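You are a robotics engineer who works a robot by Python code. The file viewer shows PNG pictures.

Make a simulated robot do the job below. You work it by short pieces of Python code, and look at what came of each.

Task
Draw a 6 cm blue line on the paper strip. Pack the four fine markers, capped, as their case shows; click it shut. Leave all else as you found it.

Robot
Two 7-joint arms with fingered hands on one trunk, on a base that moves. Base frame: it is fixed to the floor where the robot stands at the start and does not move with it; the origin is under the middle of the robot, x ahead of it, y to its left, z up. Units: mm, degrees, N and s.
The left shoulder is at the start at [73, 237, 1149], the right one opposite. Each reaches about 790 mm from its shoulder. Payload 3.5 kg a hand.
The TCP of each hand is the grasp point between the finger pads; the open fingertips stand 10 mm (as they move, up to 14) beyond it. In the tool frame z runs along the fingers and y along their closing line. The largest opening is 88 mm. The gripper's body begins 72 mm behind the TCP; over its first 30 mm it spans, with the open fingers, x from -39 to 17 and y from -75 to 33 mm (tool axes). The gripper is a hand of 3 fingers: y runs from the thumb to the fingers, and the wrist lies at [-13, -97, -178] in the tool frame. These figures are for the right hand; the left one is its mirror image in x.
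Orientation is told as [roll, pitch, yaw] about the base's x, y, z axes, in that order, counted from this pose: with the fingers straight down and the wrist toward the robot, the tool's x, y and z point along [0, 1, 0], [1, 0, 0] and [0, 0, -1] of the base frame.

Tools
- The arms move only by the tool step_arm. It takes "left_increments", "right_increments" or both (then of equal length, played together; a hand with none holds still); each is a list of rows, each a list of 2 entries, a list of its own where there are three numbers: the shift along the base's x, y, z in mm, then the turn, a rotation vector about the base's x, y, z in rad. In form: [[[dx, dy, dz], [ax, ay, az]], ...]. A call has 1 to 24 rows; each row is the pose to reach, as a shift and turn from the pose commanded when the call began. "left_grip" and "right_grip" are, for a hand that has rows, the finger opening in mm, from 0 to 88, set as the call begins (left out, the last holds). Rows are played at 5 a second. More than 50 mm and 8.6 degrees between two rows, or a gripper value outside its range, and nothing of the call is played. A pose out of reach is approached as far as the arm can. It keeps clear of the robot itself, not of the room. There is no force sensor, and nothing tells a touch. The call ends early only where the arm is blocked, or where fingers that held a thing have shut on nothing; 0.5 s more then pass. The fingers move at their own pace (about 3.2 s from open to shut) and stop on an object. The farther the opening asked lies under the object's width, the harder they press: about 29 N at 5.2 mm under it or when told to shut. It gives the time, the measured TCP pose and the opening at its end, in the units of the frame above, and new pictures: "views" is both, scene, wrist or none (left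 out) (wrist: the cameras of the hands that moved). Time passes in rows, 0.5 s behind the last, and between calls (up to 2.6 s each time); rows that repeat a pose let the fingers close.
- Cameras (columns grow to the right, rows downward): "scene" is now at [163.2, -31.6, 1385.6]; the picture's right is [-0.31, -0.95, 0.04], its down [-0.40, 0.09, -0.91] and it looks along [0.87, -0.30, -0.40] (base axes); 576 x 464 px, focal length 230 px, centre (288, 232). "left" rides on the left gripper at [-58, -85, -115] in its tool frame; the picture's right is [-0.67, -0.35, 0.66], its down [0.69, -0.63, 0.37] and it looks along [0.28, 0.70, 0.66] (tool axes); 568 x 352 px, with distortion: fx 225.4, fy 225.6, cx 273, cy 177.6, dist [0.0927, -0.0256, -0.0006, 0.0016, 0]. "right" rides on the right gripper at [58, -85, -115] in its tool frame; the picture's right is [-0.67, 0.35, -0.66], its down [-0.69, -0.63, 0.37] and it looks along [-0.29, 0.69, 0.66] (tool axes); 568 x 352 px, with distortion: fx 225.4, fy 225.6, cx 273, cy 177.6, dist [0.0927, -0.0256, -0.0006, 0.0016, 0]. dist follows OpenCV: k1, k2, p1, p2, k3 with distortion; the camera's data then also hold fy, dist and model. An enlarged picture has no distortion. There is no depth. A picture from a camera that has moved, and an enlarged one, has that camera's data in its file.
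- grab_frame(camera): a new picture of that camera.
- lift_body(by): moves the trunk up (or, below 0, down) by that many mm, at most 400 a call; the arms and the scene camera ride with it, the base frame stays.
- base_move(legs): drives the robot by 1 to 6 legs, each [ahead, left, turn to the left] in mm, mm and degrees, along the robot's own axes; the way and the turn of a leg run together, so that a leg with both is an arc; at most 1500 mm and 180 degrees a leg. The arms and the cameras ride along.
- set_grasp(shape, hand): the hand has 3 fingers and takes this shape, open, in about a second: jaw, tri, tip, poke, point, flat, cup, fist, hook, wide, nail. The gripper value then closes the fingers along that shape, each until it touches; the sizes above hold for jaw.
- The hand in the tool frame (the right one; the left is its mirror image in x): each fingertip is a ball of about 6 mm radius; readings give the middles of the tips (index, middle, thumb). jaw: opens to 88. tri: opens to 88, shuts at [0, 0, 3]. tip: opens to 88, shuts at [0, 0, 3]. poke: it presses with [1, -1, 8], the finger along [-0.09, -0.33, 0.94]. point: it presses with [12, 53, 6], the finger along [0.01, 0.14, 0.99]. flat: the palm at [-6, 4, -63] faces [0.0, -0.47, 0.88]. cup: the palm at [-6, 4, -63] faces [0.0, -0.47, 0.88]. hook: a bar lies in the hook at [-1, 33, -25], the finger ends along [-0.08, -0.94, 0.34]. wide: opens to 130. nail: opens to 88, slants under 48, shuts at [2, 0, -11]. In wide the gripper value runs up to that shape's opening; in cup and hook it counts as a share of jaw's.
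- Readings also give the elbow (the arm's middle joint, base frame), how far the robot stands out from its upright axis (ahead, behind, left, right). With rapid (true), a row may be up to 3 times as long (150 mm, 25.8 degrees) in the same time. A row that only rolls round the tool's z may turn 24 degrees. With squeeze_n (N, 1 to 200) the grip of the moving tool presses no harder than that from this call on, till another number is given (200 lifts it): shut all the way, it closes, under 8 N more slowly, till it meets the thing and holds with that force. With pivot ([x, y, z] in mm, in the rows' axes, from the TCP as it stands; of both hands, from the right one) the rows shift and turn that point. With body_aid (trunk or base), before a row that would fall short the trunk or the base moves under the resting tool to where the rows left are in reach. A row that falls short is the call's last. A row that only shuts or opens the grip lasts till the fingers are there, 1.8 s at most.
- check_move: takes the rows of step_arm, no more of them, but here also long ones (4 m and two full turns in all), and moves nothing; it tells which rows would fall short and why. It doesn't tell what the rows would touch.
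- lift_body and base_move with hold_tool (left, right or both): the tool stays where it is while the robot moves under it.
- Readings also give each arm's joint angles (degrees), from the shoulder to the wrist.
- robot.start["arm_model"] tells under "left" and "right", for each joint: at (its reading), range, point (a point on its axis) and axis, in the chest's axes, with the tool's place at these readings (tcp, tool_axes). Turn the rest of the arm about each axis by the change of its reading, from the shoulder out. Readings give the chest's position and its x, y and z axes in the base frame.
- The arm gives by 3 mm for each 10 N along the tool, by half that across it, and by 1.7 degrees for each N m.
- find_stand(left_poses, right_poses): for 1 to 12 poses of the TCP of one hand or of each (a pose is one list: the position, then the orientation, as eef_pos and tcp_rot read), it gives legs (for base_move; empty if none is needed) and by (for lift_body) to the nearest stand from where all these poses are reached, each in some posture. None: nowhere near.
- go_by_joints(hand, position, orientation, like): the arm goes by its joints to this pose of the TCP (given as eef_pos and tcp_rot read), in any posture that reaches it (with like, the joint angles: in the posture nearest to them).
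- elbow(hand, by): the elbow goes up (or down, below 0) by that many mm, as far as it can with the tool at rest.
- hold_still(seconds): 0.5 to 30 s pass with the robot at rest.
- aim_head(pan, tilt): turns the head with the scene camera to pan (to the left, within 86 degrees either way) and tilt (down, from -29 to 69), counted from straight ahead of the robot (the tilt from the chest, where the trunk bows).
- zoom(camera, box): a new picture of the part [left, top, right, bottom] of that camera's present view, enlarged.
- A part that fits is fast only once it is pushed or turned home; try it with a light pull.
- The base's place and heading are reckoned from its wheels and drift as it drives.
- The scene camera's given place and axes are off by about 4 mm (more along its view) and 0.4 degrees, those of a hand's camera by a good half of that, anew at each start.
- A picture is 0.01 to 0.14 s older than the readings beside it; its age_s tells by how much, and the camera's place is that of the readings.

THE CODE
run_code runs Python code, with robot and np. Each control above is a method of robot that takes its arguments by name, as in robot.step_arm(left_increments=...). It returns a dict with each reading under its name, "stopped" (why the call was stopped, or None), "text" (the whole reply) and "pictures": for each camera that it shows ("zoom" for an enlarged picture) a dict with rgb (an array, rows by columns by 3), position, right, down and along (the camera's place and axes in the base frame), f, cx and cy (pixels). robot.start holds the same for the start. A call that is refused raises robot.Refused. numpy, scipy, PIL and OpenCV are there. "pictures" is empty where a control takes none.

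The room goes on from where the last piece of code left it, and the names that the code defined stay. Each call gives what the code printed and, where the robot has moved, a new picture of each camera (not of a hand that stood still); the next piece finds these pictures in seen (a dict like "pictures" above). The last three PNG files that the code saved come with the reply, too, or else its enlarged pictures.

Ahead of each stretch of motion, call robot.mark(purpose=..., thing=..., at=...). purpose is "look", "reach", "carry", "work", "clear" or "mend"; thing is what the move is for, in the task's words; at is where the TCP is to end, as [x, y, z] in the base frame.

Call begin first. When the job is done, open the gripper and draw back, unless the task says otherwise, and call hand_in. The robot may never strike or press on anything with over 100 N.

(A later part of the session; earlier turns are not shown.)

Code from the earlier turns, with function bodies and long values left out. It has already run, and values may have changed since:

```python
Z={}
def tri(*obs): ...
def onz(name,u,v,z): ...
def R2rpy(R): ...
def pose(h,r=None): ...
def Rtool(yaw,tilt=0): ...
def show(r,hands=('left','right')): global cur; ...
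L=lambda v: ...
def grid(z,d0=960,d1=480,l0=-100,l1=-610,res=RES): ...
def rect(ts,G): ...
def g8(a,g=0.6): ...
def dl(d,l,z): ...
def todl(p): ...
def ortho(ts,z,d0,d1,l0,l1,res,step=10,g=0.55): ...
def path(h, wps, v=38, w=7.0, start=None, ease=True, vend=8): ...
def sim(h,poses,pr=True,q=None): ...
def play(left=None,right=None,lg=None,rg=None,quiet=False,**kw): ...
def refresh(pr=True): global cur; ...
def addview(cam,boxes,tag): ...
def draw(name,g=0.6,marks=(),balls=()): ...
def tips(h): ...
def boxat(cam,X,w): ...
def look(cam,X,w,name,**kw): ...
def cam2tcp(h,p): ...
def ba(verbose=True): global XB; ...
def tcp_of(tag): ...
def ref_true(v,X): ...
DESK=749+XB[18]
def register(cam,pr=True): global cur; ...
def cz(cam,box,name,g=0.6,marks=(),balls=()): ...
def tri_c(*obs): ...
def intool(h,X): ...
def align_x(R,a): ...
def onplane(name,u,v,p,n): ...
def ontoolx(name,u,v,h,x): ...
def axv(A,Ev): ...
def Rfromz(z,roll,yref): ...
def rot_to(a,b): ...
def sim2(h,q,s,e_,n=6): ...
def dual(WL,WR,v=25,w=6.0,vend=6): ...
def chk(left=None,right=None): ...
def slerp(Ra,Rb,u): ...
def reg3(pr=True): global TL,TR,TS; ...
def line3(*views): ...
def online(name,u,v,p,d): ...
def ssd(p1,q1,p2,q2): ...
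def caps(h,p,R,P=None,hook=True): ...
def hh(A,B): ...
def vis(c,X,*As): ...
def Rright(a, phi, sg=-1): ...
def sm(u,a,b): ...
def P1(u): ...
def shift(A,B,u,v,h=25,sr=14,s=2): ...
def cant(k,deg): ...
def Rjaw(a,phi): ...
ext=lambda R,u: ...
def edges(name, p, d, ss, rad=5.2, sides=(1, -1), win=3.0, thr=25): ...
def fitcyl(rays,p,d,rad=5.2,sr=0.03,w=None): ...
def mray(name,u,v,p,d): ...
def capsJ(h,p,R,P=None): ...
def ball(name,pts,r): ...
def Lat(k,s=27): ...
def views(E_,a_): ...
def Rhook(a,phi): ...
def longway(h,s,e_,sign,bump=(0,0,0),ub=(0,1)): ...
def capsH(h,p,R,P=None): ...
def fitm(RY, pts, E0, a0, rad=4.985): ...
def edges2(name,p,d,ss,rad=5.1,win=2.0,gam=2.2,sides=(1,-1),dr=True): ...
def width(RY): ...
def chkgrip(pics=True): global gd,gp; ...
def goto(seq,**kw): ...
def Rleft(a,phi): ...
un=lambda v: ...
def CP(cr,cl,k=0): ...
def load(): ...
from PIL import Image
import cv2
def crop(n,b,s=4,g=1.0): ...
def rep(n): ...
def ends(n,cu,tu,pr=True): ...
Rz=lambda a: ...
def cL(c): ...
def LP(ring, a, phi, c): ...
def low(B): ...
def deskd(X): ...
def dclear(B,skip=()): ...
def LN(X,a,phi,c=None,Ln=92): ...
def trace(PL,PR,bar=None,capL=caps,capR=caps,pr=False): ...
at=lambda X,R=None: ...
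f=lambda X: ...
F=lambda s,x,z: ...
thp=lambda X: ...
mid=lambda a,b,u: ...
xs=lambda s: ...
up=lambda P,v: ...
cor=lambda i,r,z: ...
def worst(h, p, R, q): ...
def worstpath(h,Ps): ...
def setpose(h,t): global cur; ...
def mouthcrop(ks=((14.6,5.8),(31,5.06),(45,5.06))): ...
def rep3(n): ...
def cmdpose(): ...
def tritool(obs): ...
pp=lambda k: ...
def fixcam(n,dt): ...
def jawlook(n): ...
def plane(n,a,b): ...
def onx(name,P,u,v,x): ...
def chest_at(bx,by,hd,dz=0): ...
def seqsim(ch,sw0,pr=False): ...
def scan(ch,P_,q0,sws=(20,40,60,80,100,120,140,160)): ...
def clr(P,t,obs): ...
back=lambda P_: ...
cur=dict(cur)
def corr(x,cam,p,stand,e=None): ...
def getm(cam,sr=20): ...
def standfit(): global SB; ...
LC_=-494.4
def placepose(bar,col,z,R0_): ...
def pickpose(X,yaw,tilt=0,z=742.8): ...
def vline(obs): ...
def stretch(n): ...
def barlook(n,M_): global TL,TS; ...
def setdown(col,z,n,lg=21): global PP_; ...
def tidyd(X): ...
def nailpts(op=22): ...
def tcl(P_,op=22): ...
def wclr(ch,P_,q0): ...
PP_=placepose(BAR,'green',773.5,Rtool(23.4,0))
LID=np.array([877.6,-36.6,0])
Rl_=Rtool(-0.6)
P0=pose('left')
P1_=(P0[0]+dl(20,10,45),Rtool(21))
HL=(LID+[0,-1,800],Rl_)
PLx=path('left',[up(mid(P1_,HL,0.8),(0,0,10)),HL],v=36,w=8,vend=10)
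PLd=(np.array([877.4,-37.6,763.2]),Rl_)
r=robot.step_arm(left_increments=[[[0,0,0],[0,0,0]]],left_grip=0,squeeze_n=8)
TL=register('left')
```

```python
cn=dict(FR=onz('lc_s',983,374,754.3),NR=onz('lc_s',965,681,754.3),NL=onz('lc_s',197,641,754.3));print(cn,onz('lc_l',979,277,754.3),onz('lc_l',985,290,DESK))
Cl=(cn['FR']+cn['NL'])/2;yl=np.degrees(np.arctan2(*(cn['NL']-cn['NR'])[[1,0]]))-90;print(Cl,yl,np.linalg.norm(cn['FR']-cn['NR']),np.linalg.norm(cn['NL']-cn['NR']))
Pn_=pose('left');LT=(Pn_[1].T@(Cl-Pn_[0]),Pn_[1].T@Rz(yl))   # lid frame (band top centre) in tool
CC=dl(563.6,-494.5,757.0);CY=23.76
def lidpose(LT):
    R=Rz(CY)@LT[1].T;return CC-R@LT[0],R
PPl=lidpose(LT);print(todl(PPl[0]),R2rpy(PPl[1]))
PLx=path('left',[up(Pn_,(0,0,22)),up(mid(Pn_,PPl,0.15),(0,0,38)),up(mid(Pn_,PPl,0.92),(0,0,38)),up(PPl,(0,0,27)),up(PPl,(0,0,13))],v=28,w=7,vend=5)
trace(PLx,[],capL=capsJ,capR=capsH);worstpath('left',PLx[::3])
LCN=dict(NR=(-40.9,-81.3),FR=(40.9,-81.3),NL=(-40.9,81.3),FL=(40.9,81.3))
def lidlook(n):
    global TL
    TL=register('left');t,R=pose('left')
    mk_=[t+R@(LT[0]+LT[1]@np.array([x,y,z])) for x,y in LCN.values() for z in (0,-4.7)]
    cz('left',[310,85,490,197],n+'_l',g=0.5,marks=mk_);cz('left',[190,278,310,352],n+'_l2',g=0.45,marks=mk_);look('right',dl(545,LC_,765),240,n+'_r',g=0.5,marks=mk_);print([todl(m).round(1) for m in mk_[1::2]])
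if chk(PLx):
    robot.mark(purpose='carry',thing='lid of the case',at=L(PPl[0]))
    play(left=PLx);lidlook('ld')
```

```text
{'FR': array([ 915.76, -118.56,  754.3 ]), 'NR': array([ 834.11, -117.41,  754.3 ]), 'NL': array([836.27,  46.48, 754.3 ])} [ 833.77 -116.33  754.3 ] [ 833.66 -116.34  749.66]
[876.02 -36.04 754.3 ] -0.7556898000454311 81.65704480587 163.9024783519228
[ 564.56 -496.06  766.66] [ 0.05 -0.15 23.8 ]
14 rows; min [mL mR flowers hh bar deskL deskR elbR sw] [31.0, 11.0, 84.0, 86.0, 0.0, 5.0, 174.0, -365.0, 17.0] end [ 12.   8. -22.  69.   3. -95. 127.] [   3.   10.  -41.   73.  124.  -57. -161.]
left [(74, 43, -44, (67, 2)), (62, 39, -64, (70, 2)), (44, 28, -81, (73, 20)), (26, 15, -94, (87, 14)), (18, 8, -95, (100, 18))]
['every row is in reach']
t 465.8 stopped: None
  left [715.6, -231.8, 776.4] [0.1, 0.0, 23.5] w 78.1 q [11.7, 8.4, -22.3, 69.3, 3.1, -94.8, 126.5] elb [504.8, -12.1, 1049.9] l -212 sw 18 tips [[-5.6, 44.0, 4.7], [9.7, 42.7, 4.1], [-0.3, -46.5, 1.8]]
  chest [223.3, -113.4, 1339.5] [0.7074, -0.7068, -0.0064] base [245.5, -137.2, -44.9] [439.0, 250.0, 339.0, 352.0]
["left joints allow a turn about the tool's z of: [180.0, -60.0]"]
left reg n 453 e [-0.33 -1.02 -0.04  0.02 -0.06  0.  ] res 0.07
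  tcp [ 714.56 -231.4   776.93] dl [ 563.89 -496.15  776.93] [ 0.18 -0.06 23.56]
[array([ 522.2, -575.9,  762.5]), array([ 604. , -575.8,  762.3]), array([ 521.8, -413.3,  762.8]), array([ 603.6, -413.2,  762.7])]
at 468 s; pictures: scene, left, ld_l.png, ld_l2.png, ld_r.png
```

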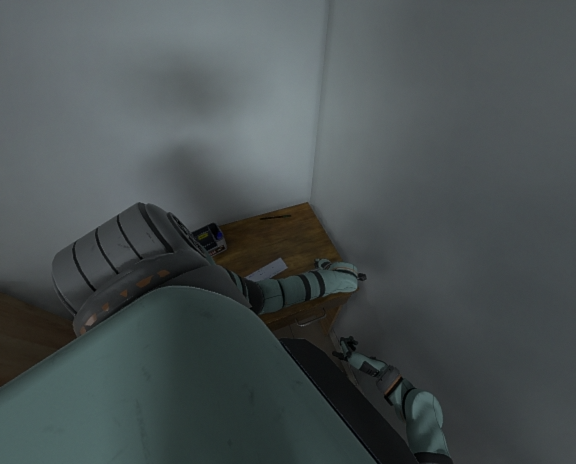

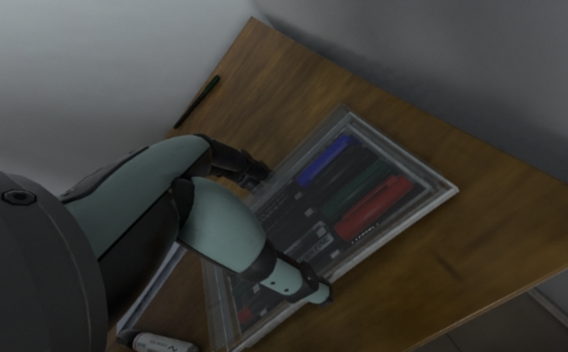

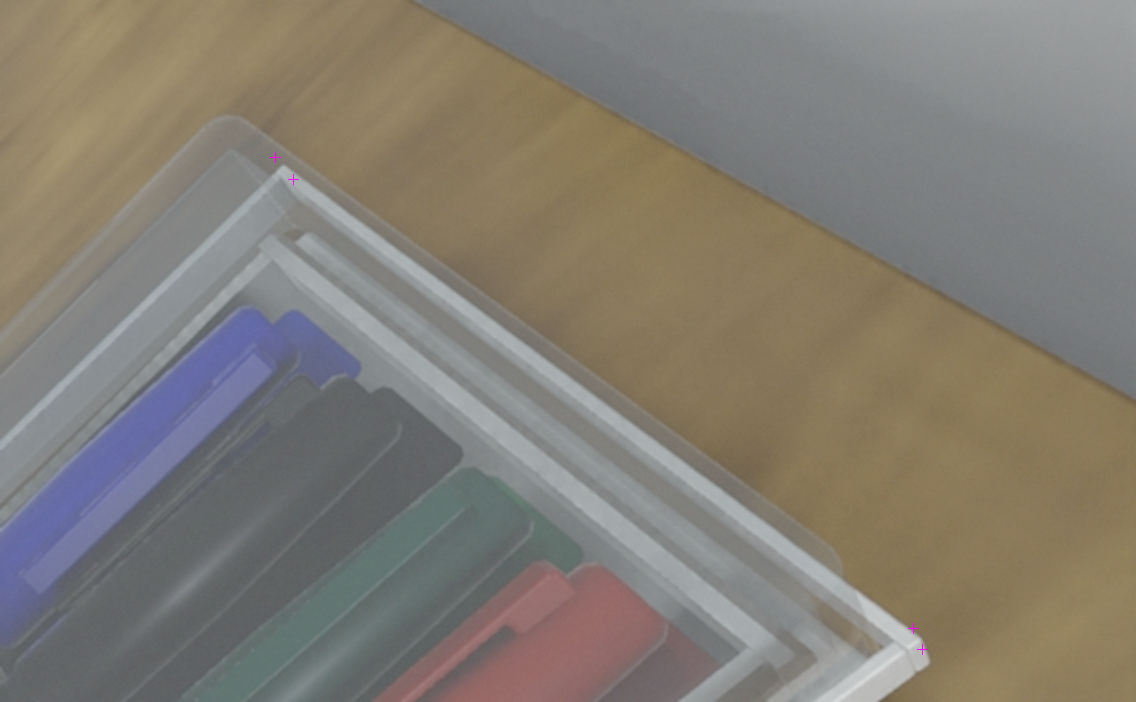

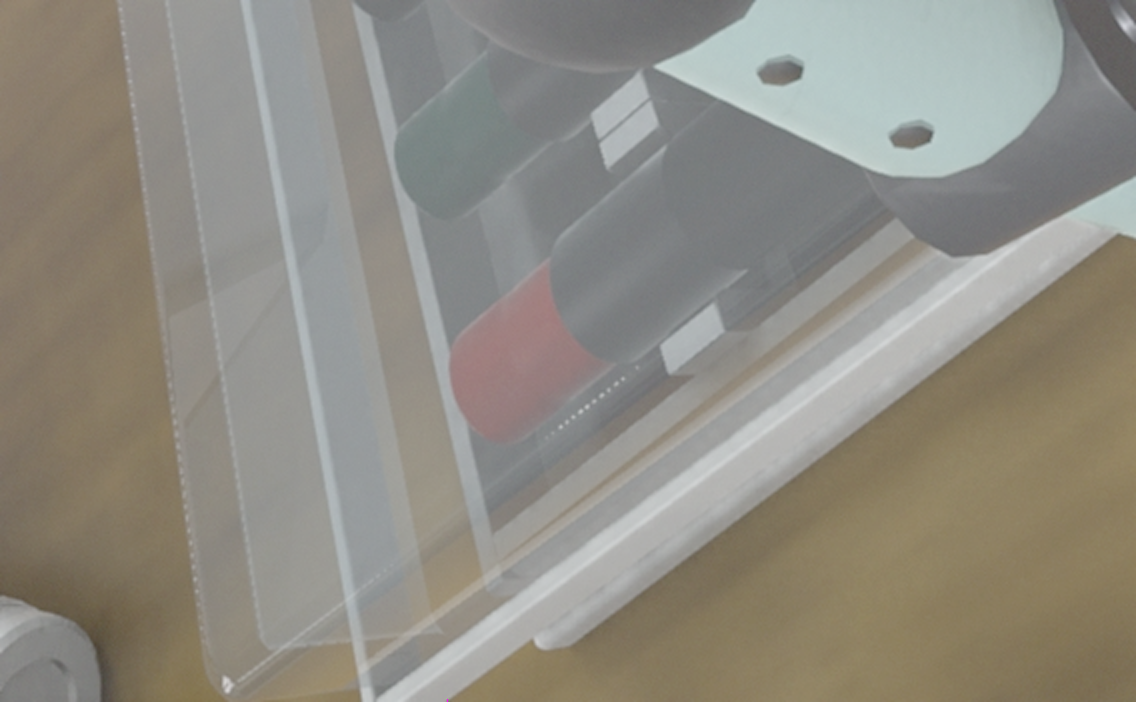

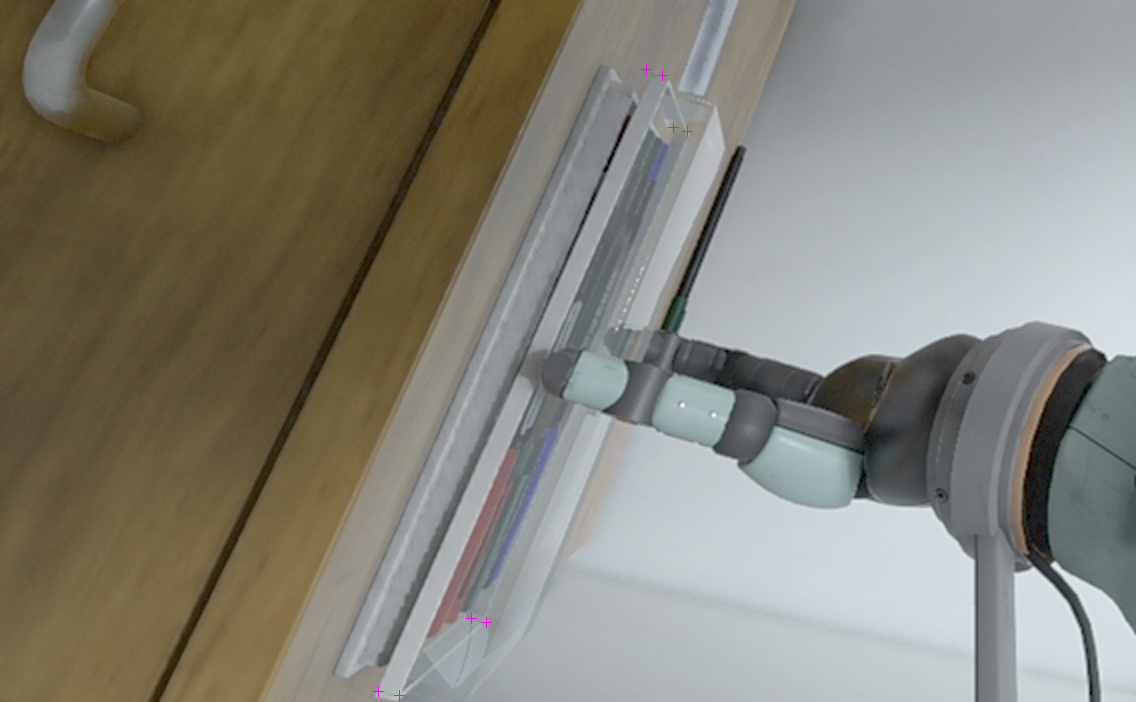

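```python
for nm,o in dict(flNL=[('ld_l2',535,643),('ld_r',609,68)],lidNLt=[('ld_l2',366,708),('ld_r',669,78)],lidNRb=[('ld_l',930,660),('ld_r',380,696)],lidNRt=[('ld_l',923,640),('ld_r',400,700)],flNR=[('ge_l',1033,293),('ld_r',346,677)]).items():
    X,e=tri(*o);print(nm,todl(X),e)
for z_ in (767.2,766.5):print([todl(onz(n_,u,v,z_)).round(1) for n_,u,v in (('ld_l',283,164),('ld_l',923,640),('ld_l2',366,708))])
print('case',[todl(onz(n_,u,v,z_)).round(1) for n_,u,v,z_ in (('ld_l',306,230,752.2),('ld_l2',535,643,752.2),('ld_l',268,236,760.5),('ld_l2',490,592,760.5))])
```

```text
flNL [ 524.48 -414.9   753.42] [0.96 0.96]
lidNLt [ 522.56 -413.25  769.52] [0.36 0.36]
lidNRb [ 520.88 -575.96  763.31] [0.45 0.45]
lidNRt [ 520.8  -575.98  767.83] [0.42 0.42]
flNR [ 523.67 -574.67  754.01] [0.09 0.09]
[array([ 602.2, -575.6,  767.2]), array([ 521.1, -575.7,  767.2]), array([ 523.5, -410. ,  767.2])]
[array([ 602.9, -575.7,  766.5]), array([ 521.3, -575.8,  766.5]), array([ 523.7, -409.2,  766.5])]
case [array([ 606.2, -573.8,  752.2]), array([ 525.1, -412.3,  752.2]), array([ 602.2, -569.5,  760.5]), array([ 527.1, -417.5,  760.5])]
at 468 s; pictures: none, as the robot has not moved
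```

```python
P0=pose('left');PA=(P0[0]+dl(1.7,0,0),Rz(0.7)@P0[1])
play(left=[up(PA,(0,0,z_)) for z_ in (-0.3,-2,-5,-8,-10,-11)]);PB=up(PA,(0,0,-11));lidlook('le')
```

```text
t 471.6 stopped: None
  left [718.0, -231.9, 771.5] [-0.1, 0.0, 24.3] w 75.9 q [13.0, 8.2, -22.1, 65.9, 2.5, -92.8, 127.2] elb [509.2, -15.8, 1053.6] l -217 sw 19 tips [[-5.2, 44.0, 4.1], [9.8, 43.2, 3.0], [0.2, -45.9, 1.8]]
  chest [223.7, -113.4, 1339.4] [0.7075, -0.7067, -0.0054] base [245.5, -137.1, -44.9] [443.0, 250.0, 336.0, 352.0]
["left joints allow a turn about the tool's z of: [170.0, -50.0]"]
left reg n 467 e [-0.3  -0.66  0.12  0.01  0.08  0.09] res 0.07
  tcp [ 717.24 -232.02  770.1 ] dl [ 566.1  -497.79  770.1 ] [ 0.11  0.02 24.32]
[array([ 525.4, -578.1,  755.8]), array([ 607.2, -576.9,  755.5]), array([ 522.9, -415.6,  755.9]), array([ 604.7, -414.3,  755.7])]
at 474 s; pictures: scene, left, le_l.png, le_l2.png, le_r.png
```

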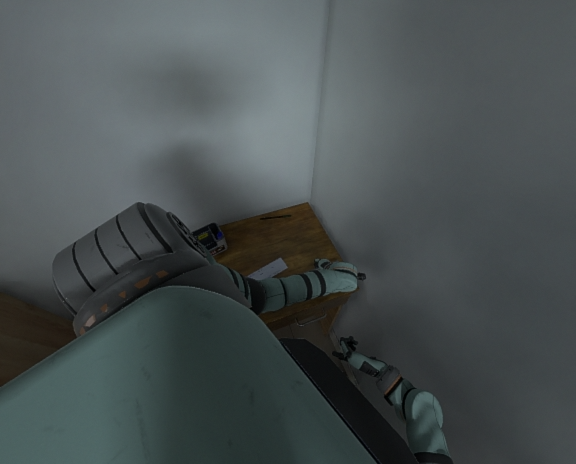

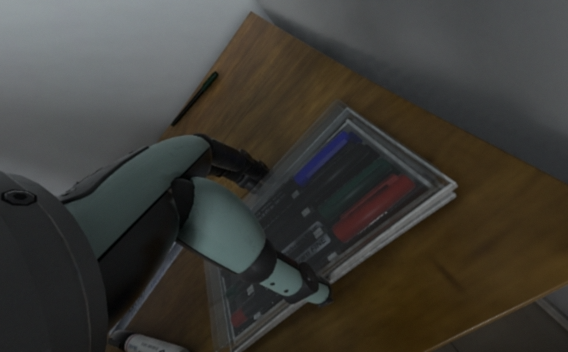

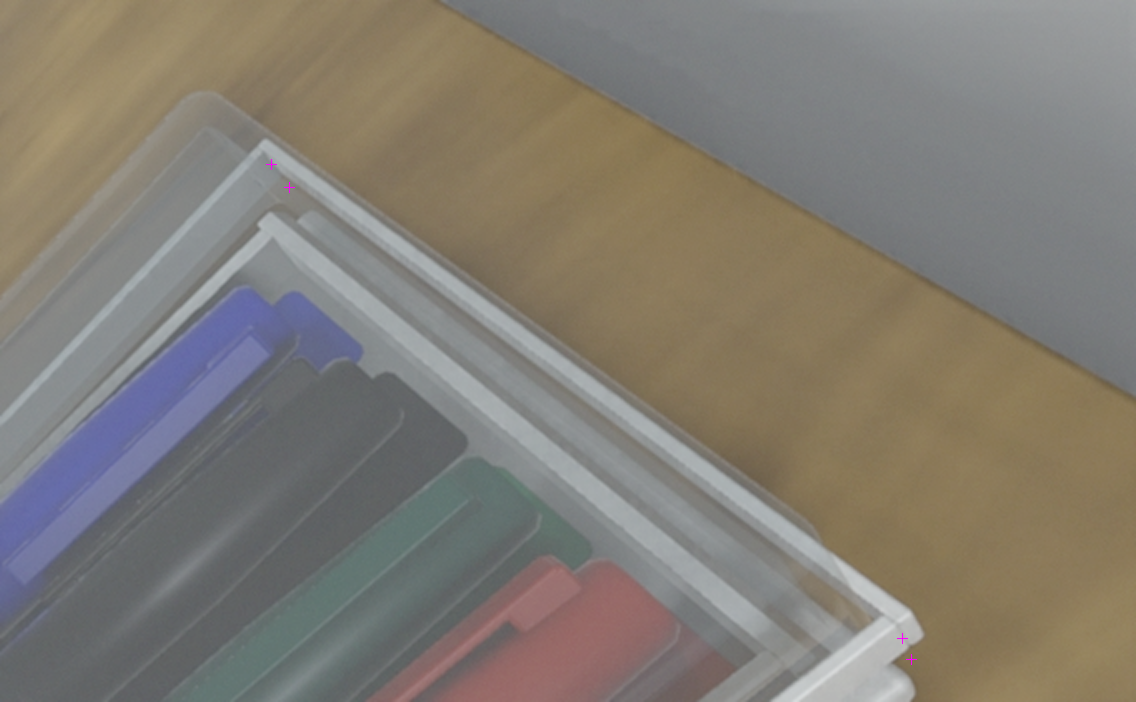

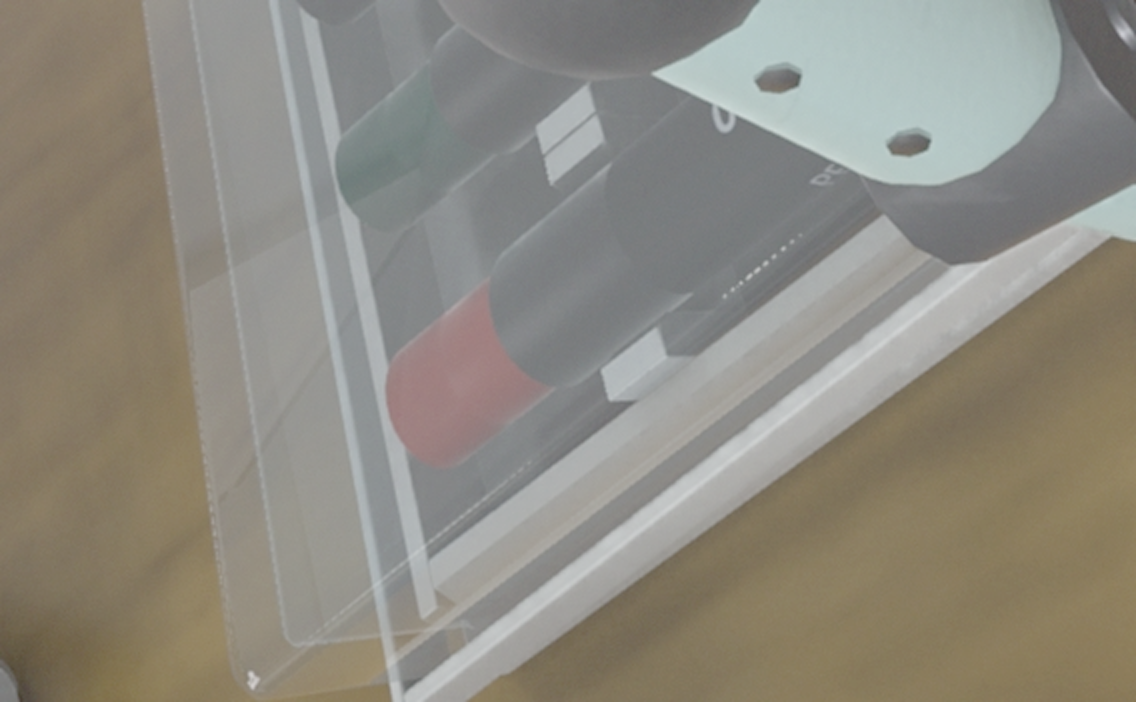

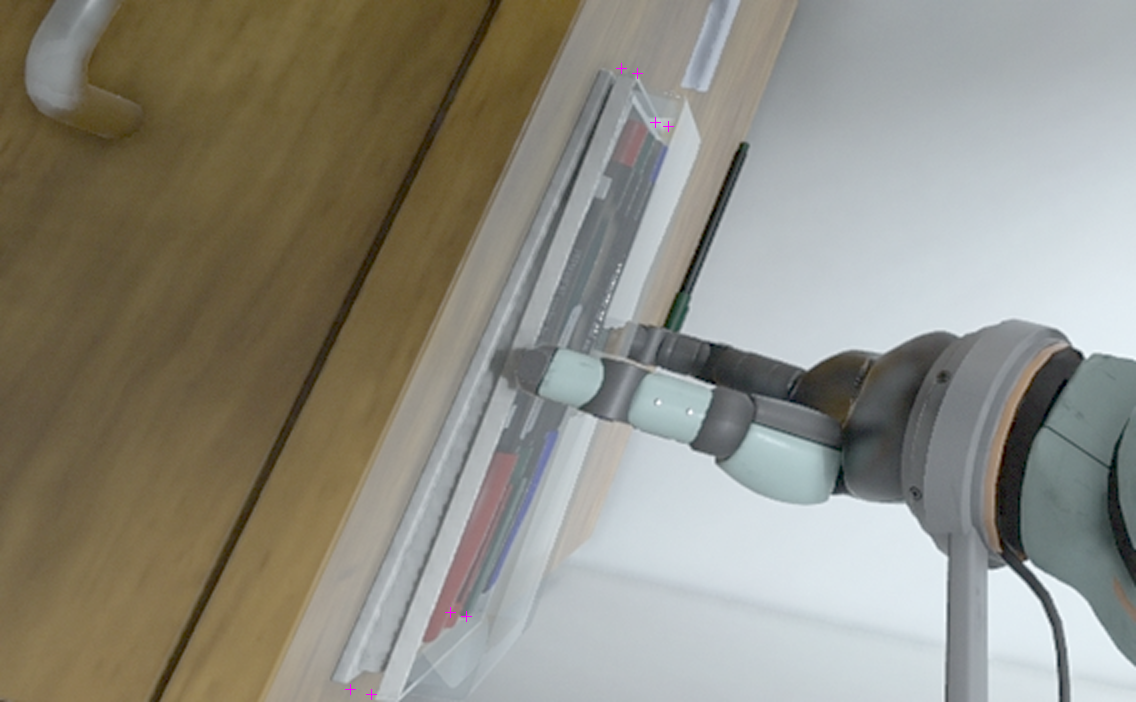

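```python
for nm,o in dict(flNR=[('le_l',915,687),('le_r',345,683)],lidNLt=[('le_l2',400,708),('le_r',638,77)],lidNRb=[('le_l',925,636),('le_r',379,697)],lidNRt=[('le_l',913,611),('le_r',400,702)]).items():
    X,e=tri(*o);print(nm,todl(X),e)
for z_ in (765.2,766):print([todl(onz(n_,u,v,z_)).round(1) for n_,u,v in (('le_l',264,139),('le_l',913,611))])
print('case',[todl(onz(n_,u,v,z_)).round(1) for n_,u,v,z_ in (('le_l',313,209,752.2),('le_l',915,687,752.2),('le_l',270,212,760.5),('le_l2',425,619,760.5))])
cz('left',[400,150,495,209],'lf_l',g=0.5);look('right',dl(530,-560,762),96,'lf_r',g=0.5);look('right',dl(530,-430,760),96,'lf_r2',g=0.5);
```

```text
flNR [ 524.24 -576.8   754.27] [0.18 0.18]
lidNLt [ 523.86 -416.4   760.7 ] [0.27 0.27]
lidNRb [ 524.02 -578.43  762.65] [0.4 0.4]
lidNRt [ 524.17 -578.53  767.47] [0.28 0.28]
[array([ 606. , -577.7,  765.2]), array([ 524.9, -579.2,  765.2])]
[array([ 605.2, -577.6,  766. ]), array([ 524.6, -579.1,  766. ])]
case [array([ 605.3, -577.2,  752.2]), array([ 524.9, -577.3,  752.2]), array([ 601.8, -572.9,  760.5]), array([ 527.7, -420.7,  760.5])]
at 477 s; pictures: lf_l.png, lf_r.png, lf_r2.png
```

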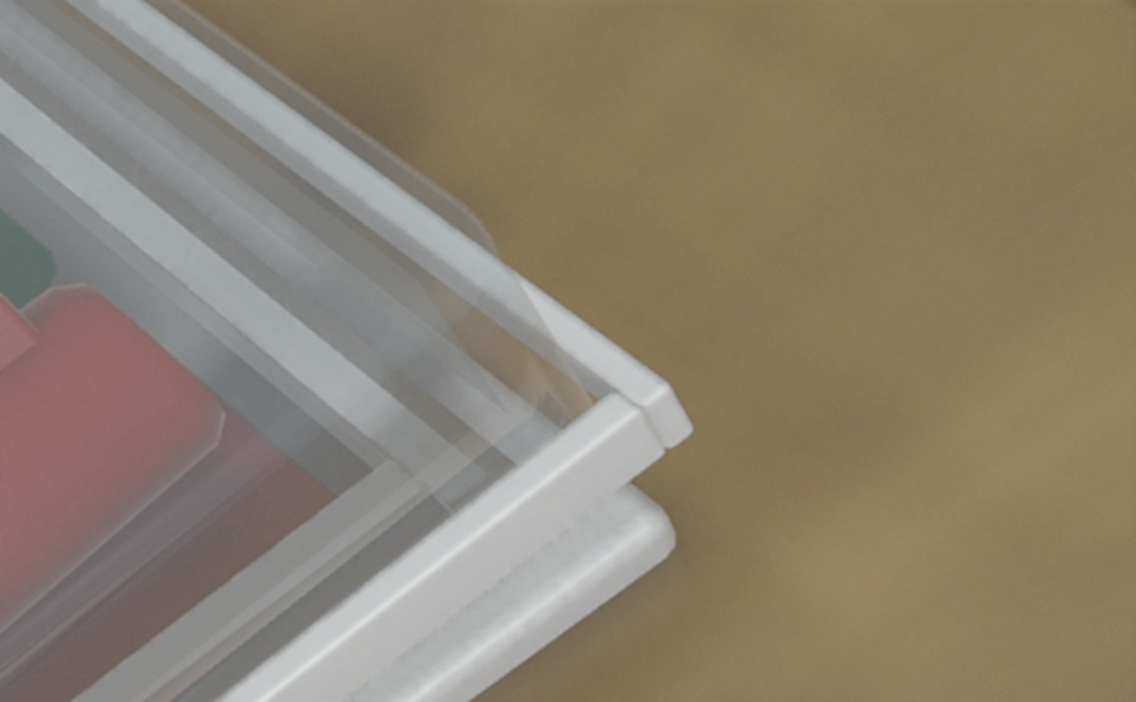

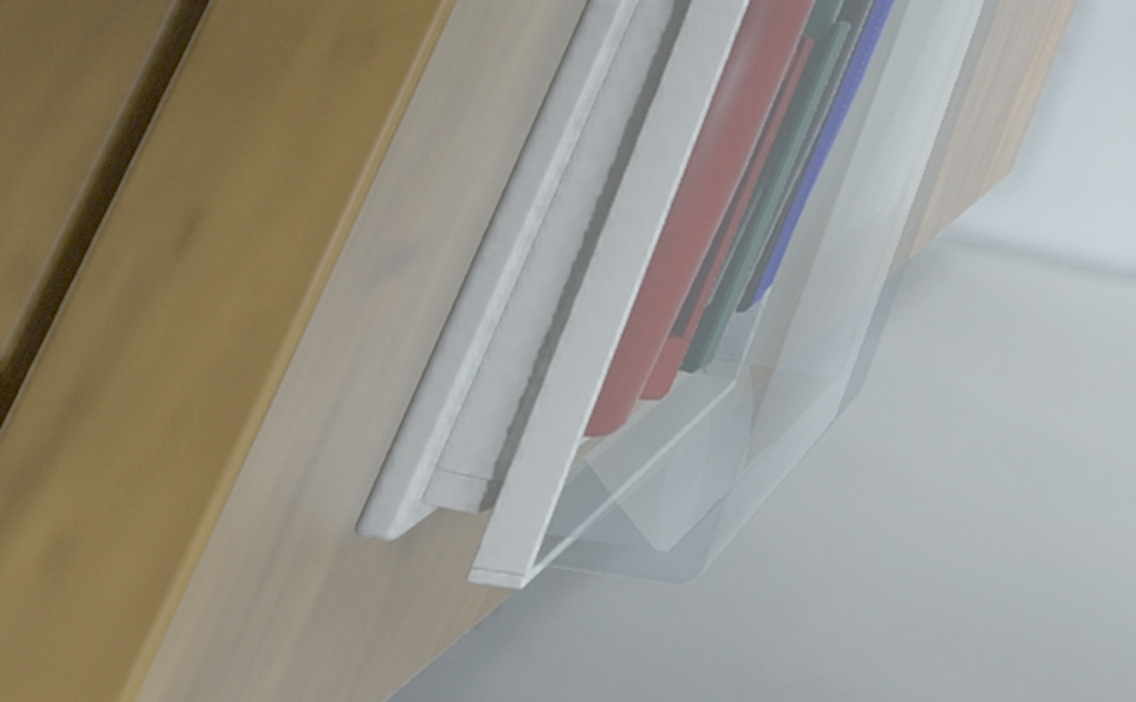

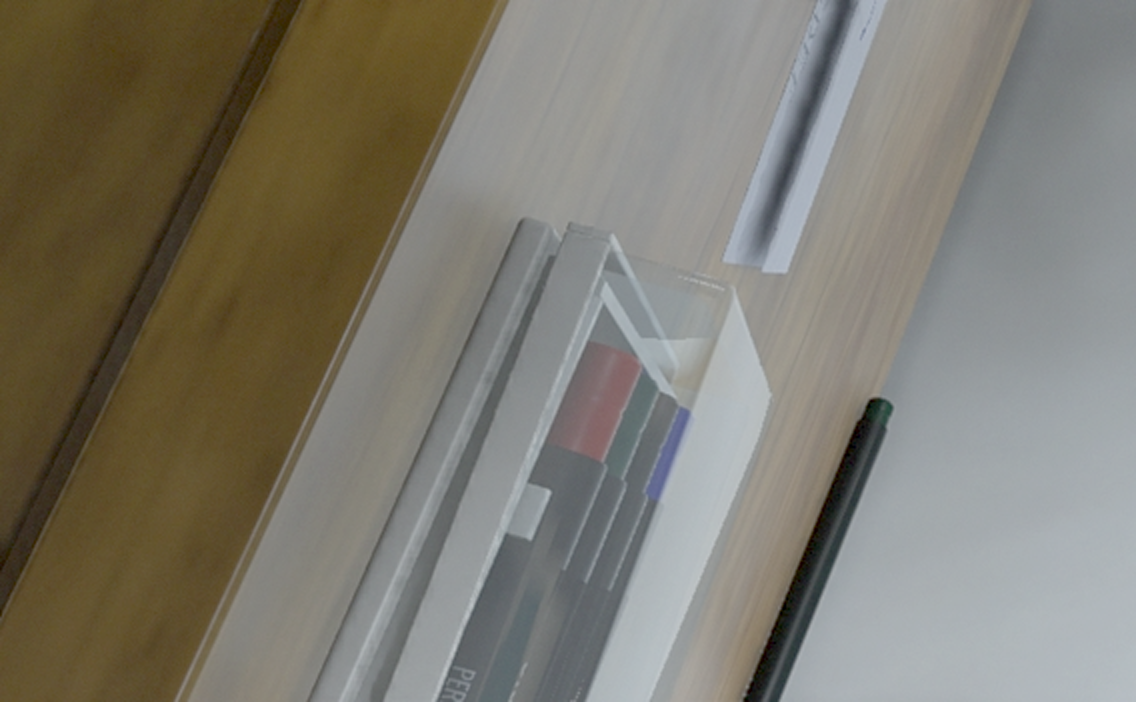

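```python
def avgz(cam,box,name,n=6):
    ims=[cz(cam,box,name)['rgb'].astype(float) for i in range(n)];Z[name]['rgb']=np.mean(ims,0).round().astype(np.uint8)
def enh(im):
    g=cv2.cvtColor(im,cv2.COLOR_RGB2GRAY).astype(np.float32);g=cv2.GaussianBlur(g,(0,0),1);h=g-cv2.GaussianBlur(g,(0,0),14)
    return np.clip(im*0.6+40+(np.tanh(h/8)*70)[...,None],0,255).astype(np.uint8)
def ortho2(ns,z,d0,d1,l0,l1,res,step=5):
    im=enh(g8(rect([Z[n] for n in ns],grid(z,d0,d1,l0,l1,res))[0],0.5).copy())
    for d in range(int(np.ceil(d1/step)*step),int(d0)+1,step):
        y=int(round((d0-d)/res));cv2.putText(im,str(d),(2,y+4),0,0.4,(255,255,0),1)
        for l in range(int(np.ceil(l1/step)*step),int(l0)+1,step):
            x=int(round((l0-l)/res));cv2.circle(im,(x,y),1,(255,0,255),-1);cv2.putText(im,str(l),(x-18,12),0,0.4,(255,255,0),1)
    return im
avgz('left',[385,150,480,209],'lg_1',3);avgz('left',[300,90,395,149],'lg_2',3);avgz('left',[195,293,290,352],'lg_3',3)
Image.fromarray(np.hstack([ortho2(['lg_1'],760.8,550,515,-552,-587,0.06),ortho2(['lg_2'],760.8,615,580,-552,-587,0.06)])).save('o1.png')
Image.fromarray(enh(cv2.resize(g8(Z['lg_3']['rgb'],0.5),None,fx=2,fy=2,interpolation=cv2.INTER_CUBIC))).save('o2.png')
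Image.fromarray(enh(cv2.resize(g8(Z['lb_l2']['rgb'],0.5),None,fx=2,fy=2,interpolation=cv2.INTER_CUBIC))).save('o3.png')
```

```text
at 483 s; pictures: o1.png, o2.png, o3.png
```

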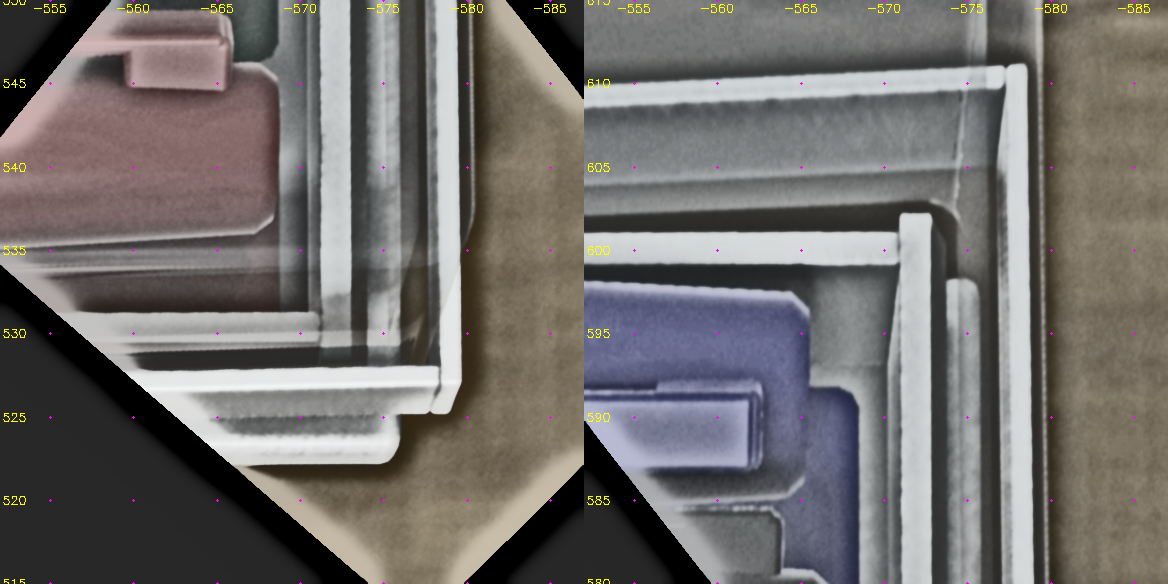

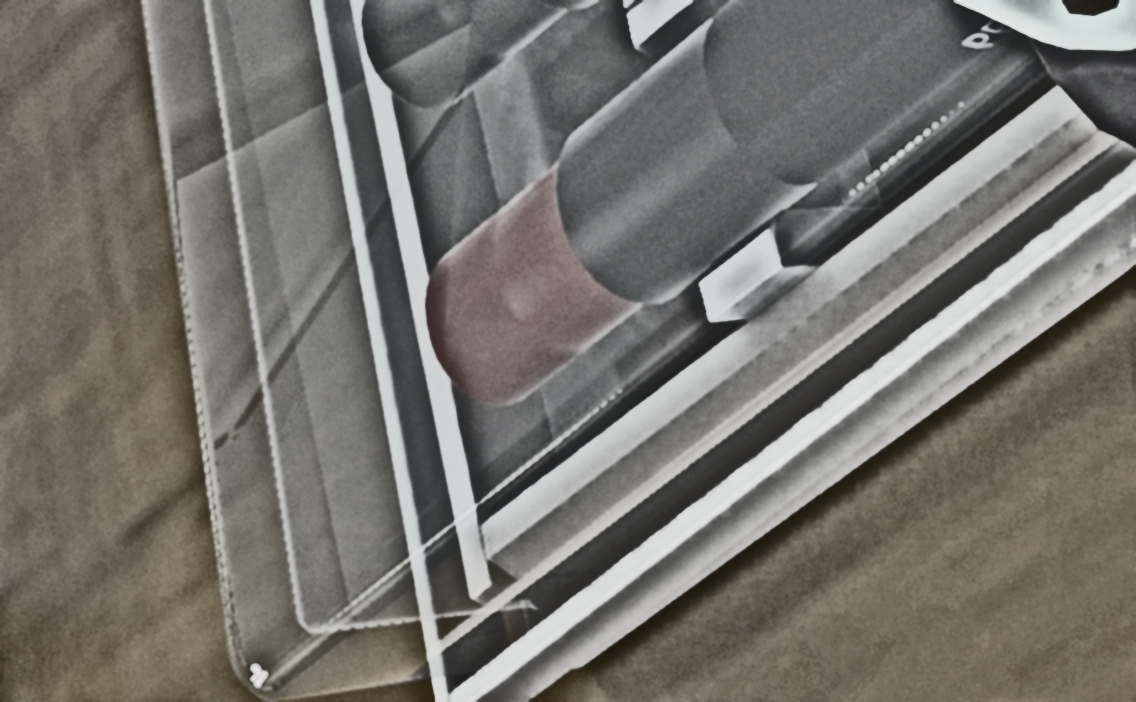

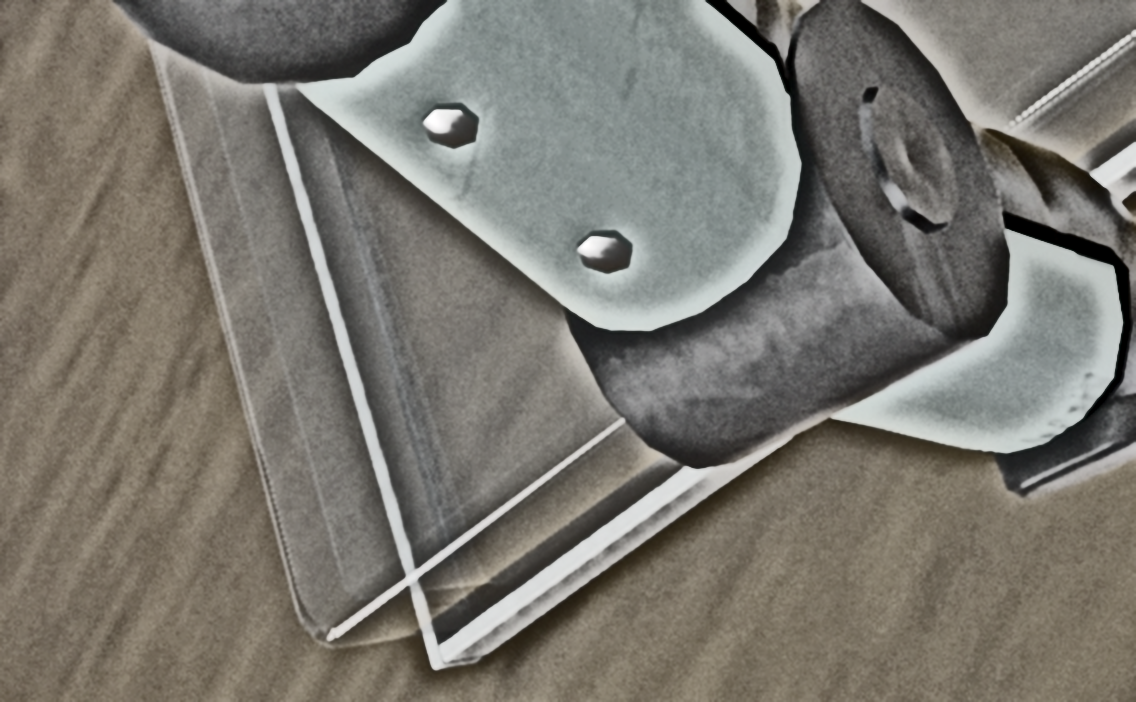

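```python
robot.mark(purpose='work',thing='lid of the case',at=L(PB[0]))
def cmd(P_):
    global cur
    cur=dict(cur);cur['left_eef_pos']=L(P_[0]);cur['left_tcp_rot']=[float(x) for x in R2rpy(P_[1])]
cmd(PB)
PC_=(PB[0]+dl(-1.3,0.5,0),Rz(-0.9)@PB[1])
play(left=[up(mid(PB,PC_,0.3),(0,0,2)),up(mid(PB,PC_,0.7),(0,0,2)),up(PC_,(0,0,1.5)),PC_,up(PC_,(0,0,-1))]);PC_=up(PC_,(0,0,-1));lidlook('lh')
```

```text
t 484.3 stopped: None
  left [715.8, -231.7, 770.5] [-0.2, -0.4, 23.7] w 77.3 q [12.4, 8.3, -22.6, 66.5, 1.9, -92.4, 127.1] elb [507.8, -15.2, 1055.7] l -216 sw 19 tips [[-5.4, 44.7, 4.2], [9.9, 42.7, 3.6], [-1.7, -46.2, 2.5]]
  chest [223.8, -113.8, 1339.4] [0.7074, -0.7068, -0.0057] base [245.5, -137.2, -44.9] [440.0, 250.0, 337.0, 353.0]
["left joints allow a turn about the tool's z of: [170.0, -50.0]"]
left reg n 445 e [ 1.04 -0.64 -0.91  0.01  0.02 -0.03] res 0.06
  tcp [ 715.98 -231.65  769.98] dl [ 565.1  -496.95  769.98] [-0.11 -0.4  23.7 ]
[array([ 523.7, -576.9,  755.7]), array([ 605.5, -576.5,  756. ]), array([ 522.9, -414.3,  755.2]), array([ 604.7, -413.9,  755.6])]
at 486 s; pictures: scene, lh_l.png, lh_l2.png, lh_r.png
```

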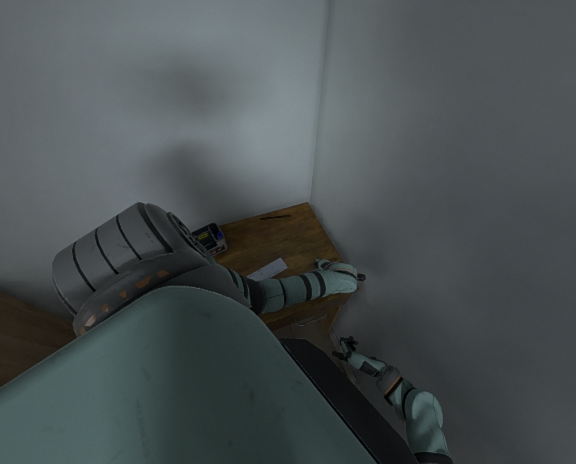

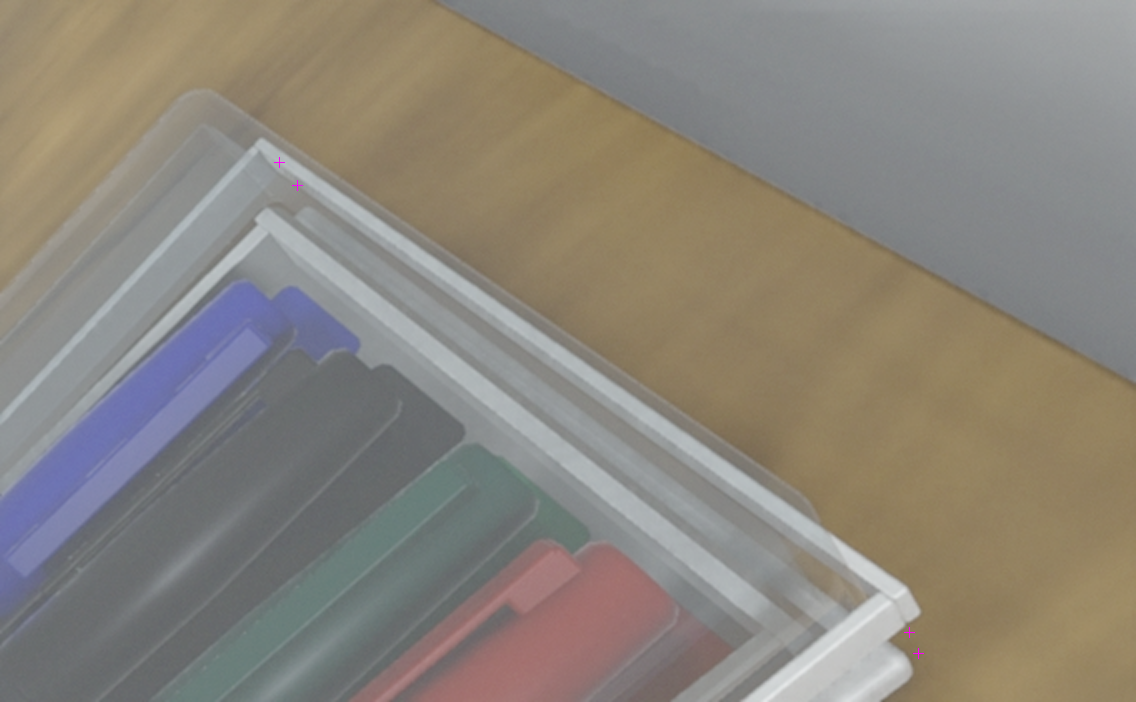

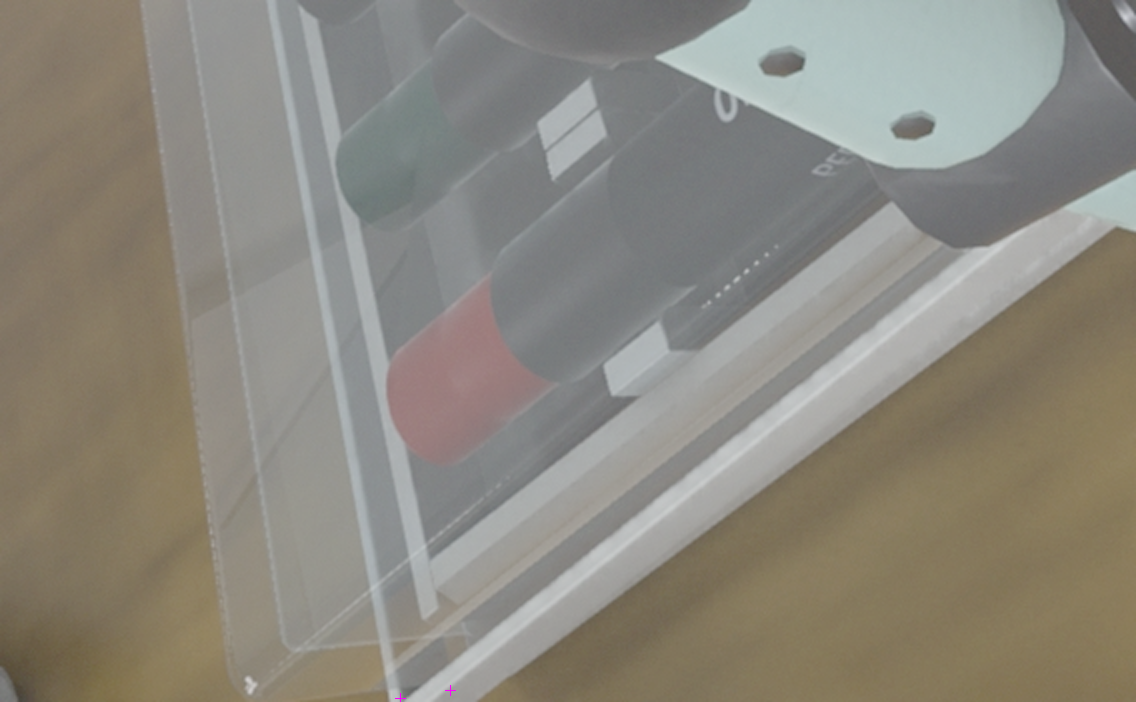

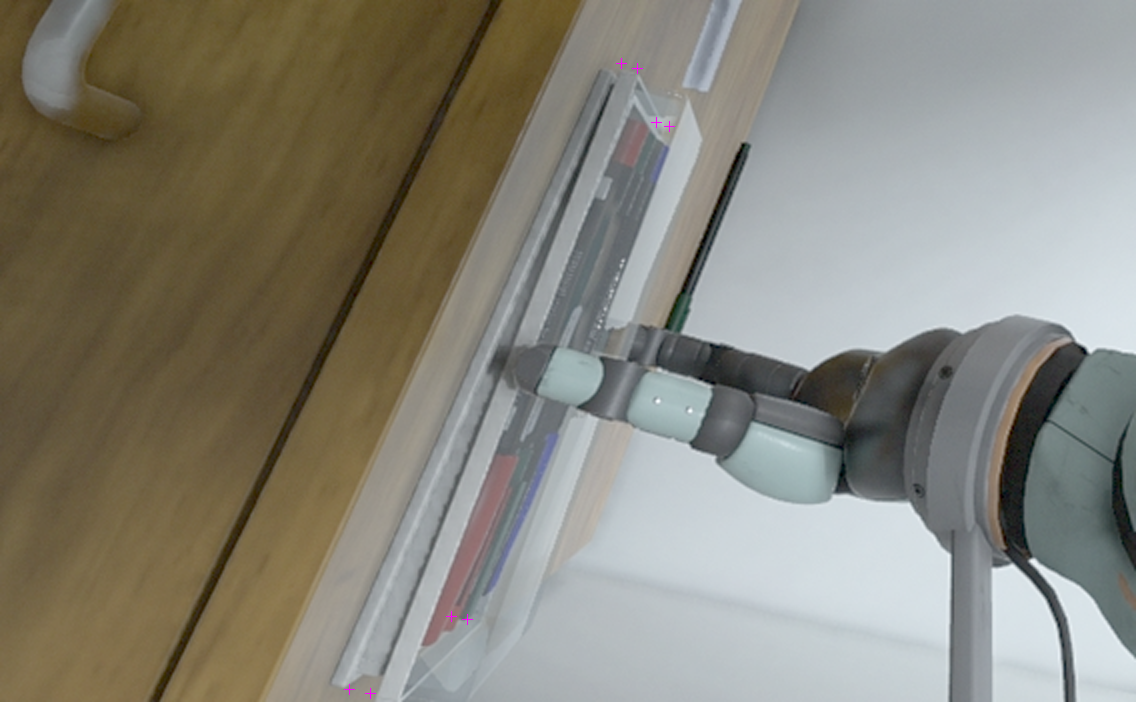

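```python
robot.mark(purpose='mend',thing='lid of the case',at=L(PC_[0]+dl(-6,0,4)))
cmd(PC_)
rows=[up(PC_,dl(d_,0,z_)) for d_,z_ in ((0,3),(0,4.5),(-0.5,4.5),(-2,4.5),(-3.5,4.5),(-5,4.5),(-6.5,4.5),(-7.5,4.5))]
play(left=rows,lg=88);PD_=rows[-1];lidlook('li');print([todl(t) for t in tips('left')])
```

```text
t 488.6 stopped: None
  left [709.5, -233.4, 771.5] [-0.1, -0.3, 23.8] w 86.7 q [11.7, 7.4, -22.5, 67.6, 1.4, -93.7, 127.6] elb [499.6, -16.0, 1051.7] l -213 sw 17 tips [[-4.7, 48.4, 3.3], [9.7, 47.0, 4.2], [0.3, -51.3, 1.4]]
  chest [224.9, -113.1, 1339.3] [0.7074, -0.7068, -0.0064] base [245.5, -137.2, -44.9] [436.0, 250.0, 333.0, 352.0]
["left joints allow a turn about the tool's z of: [180.0, -60.0]"]
left reg n 480 e [ 0.63 -0.63 -0.58  0.03  0.04 -0.01] res 0.08
  tcp [ 708.21 -233.88  770.88] dl [ 557.08 -495.91  770.88] [ 0.03 -0.29 23.79]
[array([ 515.7, -575.9,  756.4]), array([ 597.5, -575.4,  756.6]), array([ 514.7, -413.3,  756.4]), array([ 596.5, -412.8,  756.6])]
[array([ 605.52, -500.27,  767.82]), array([ 604.03, -485.88,  766.92]), array([ 505.78, -495.96,  769.22])]
at 491 s; pictures: scene, left, li_l.png, li_l2.png, li_r.png
```

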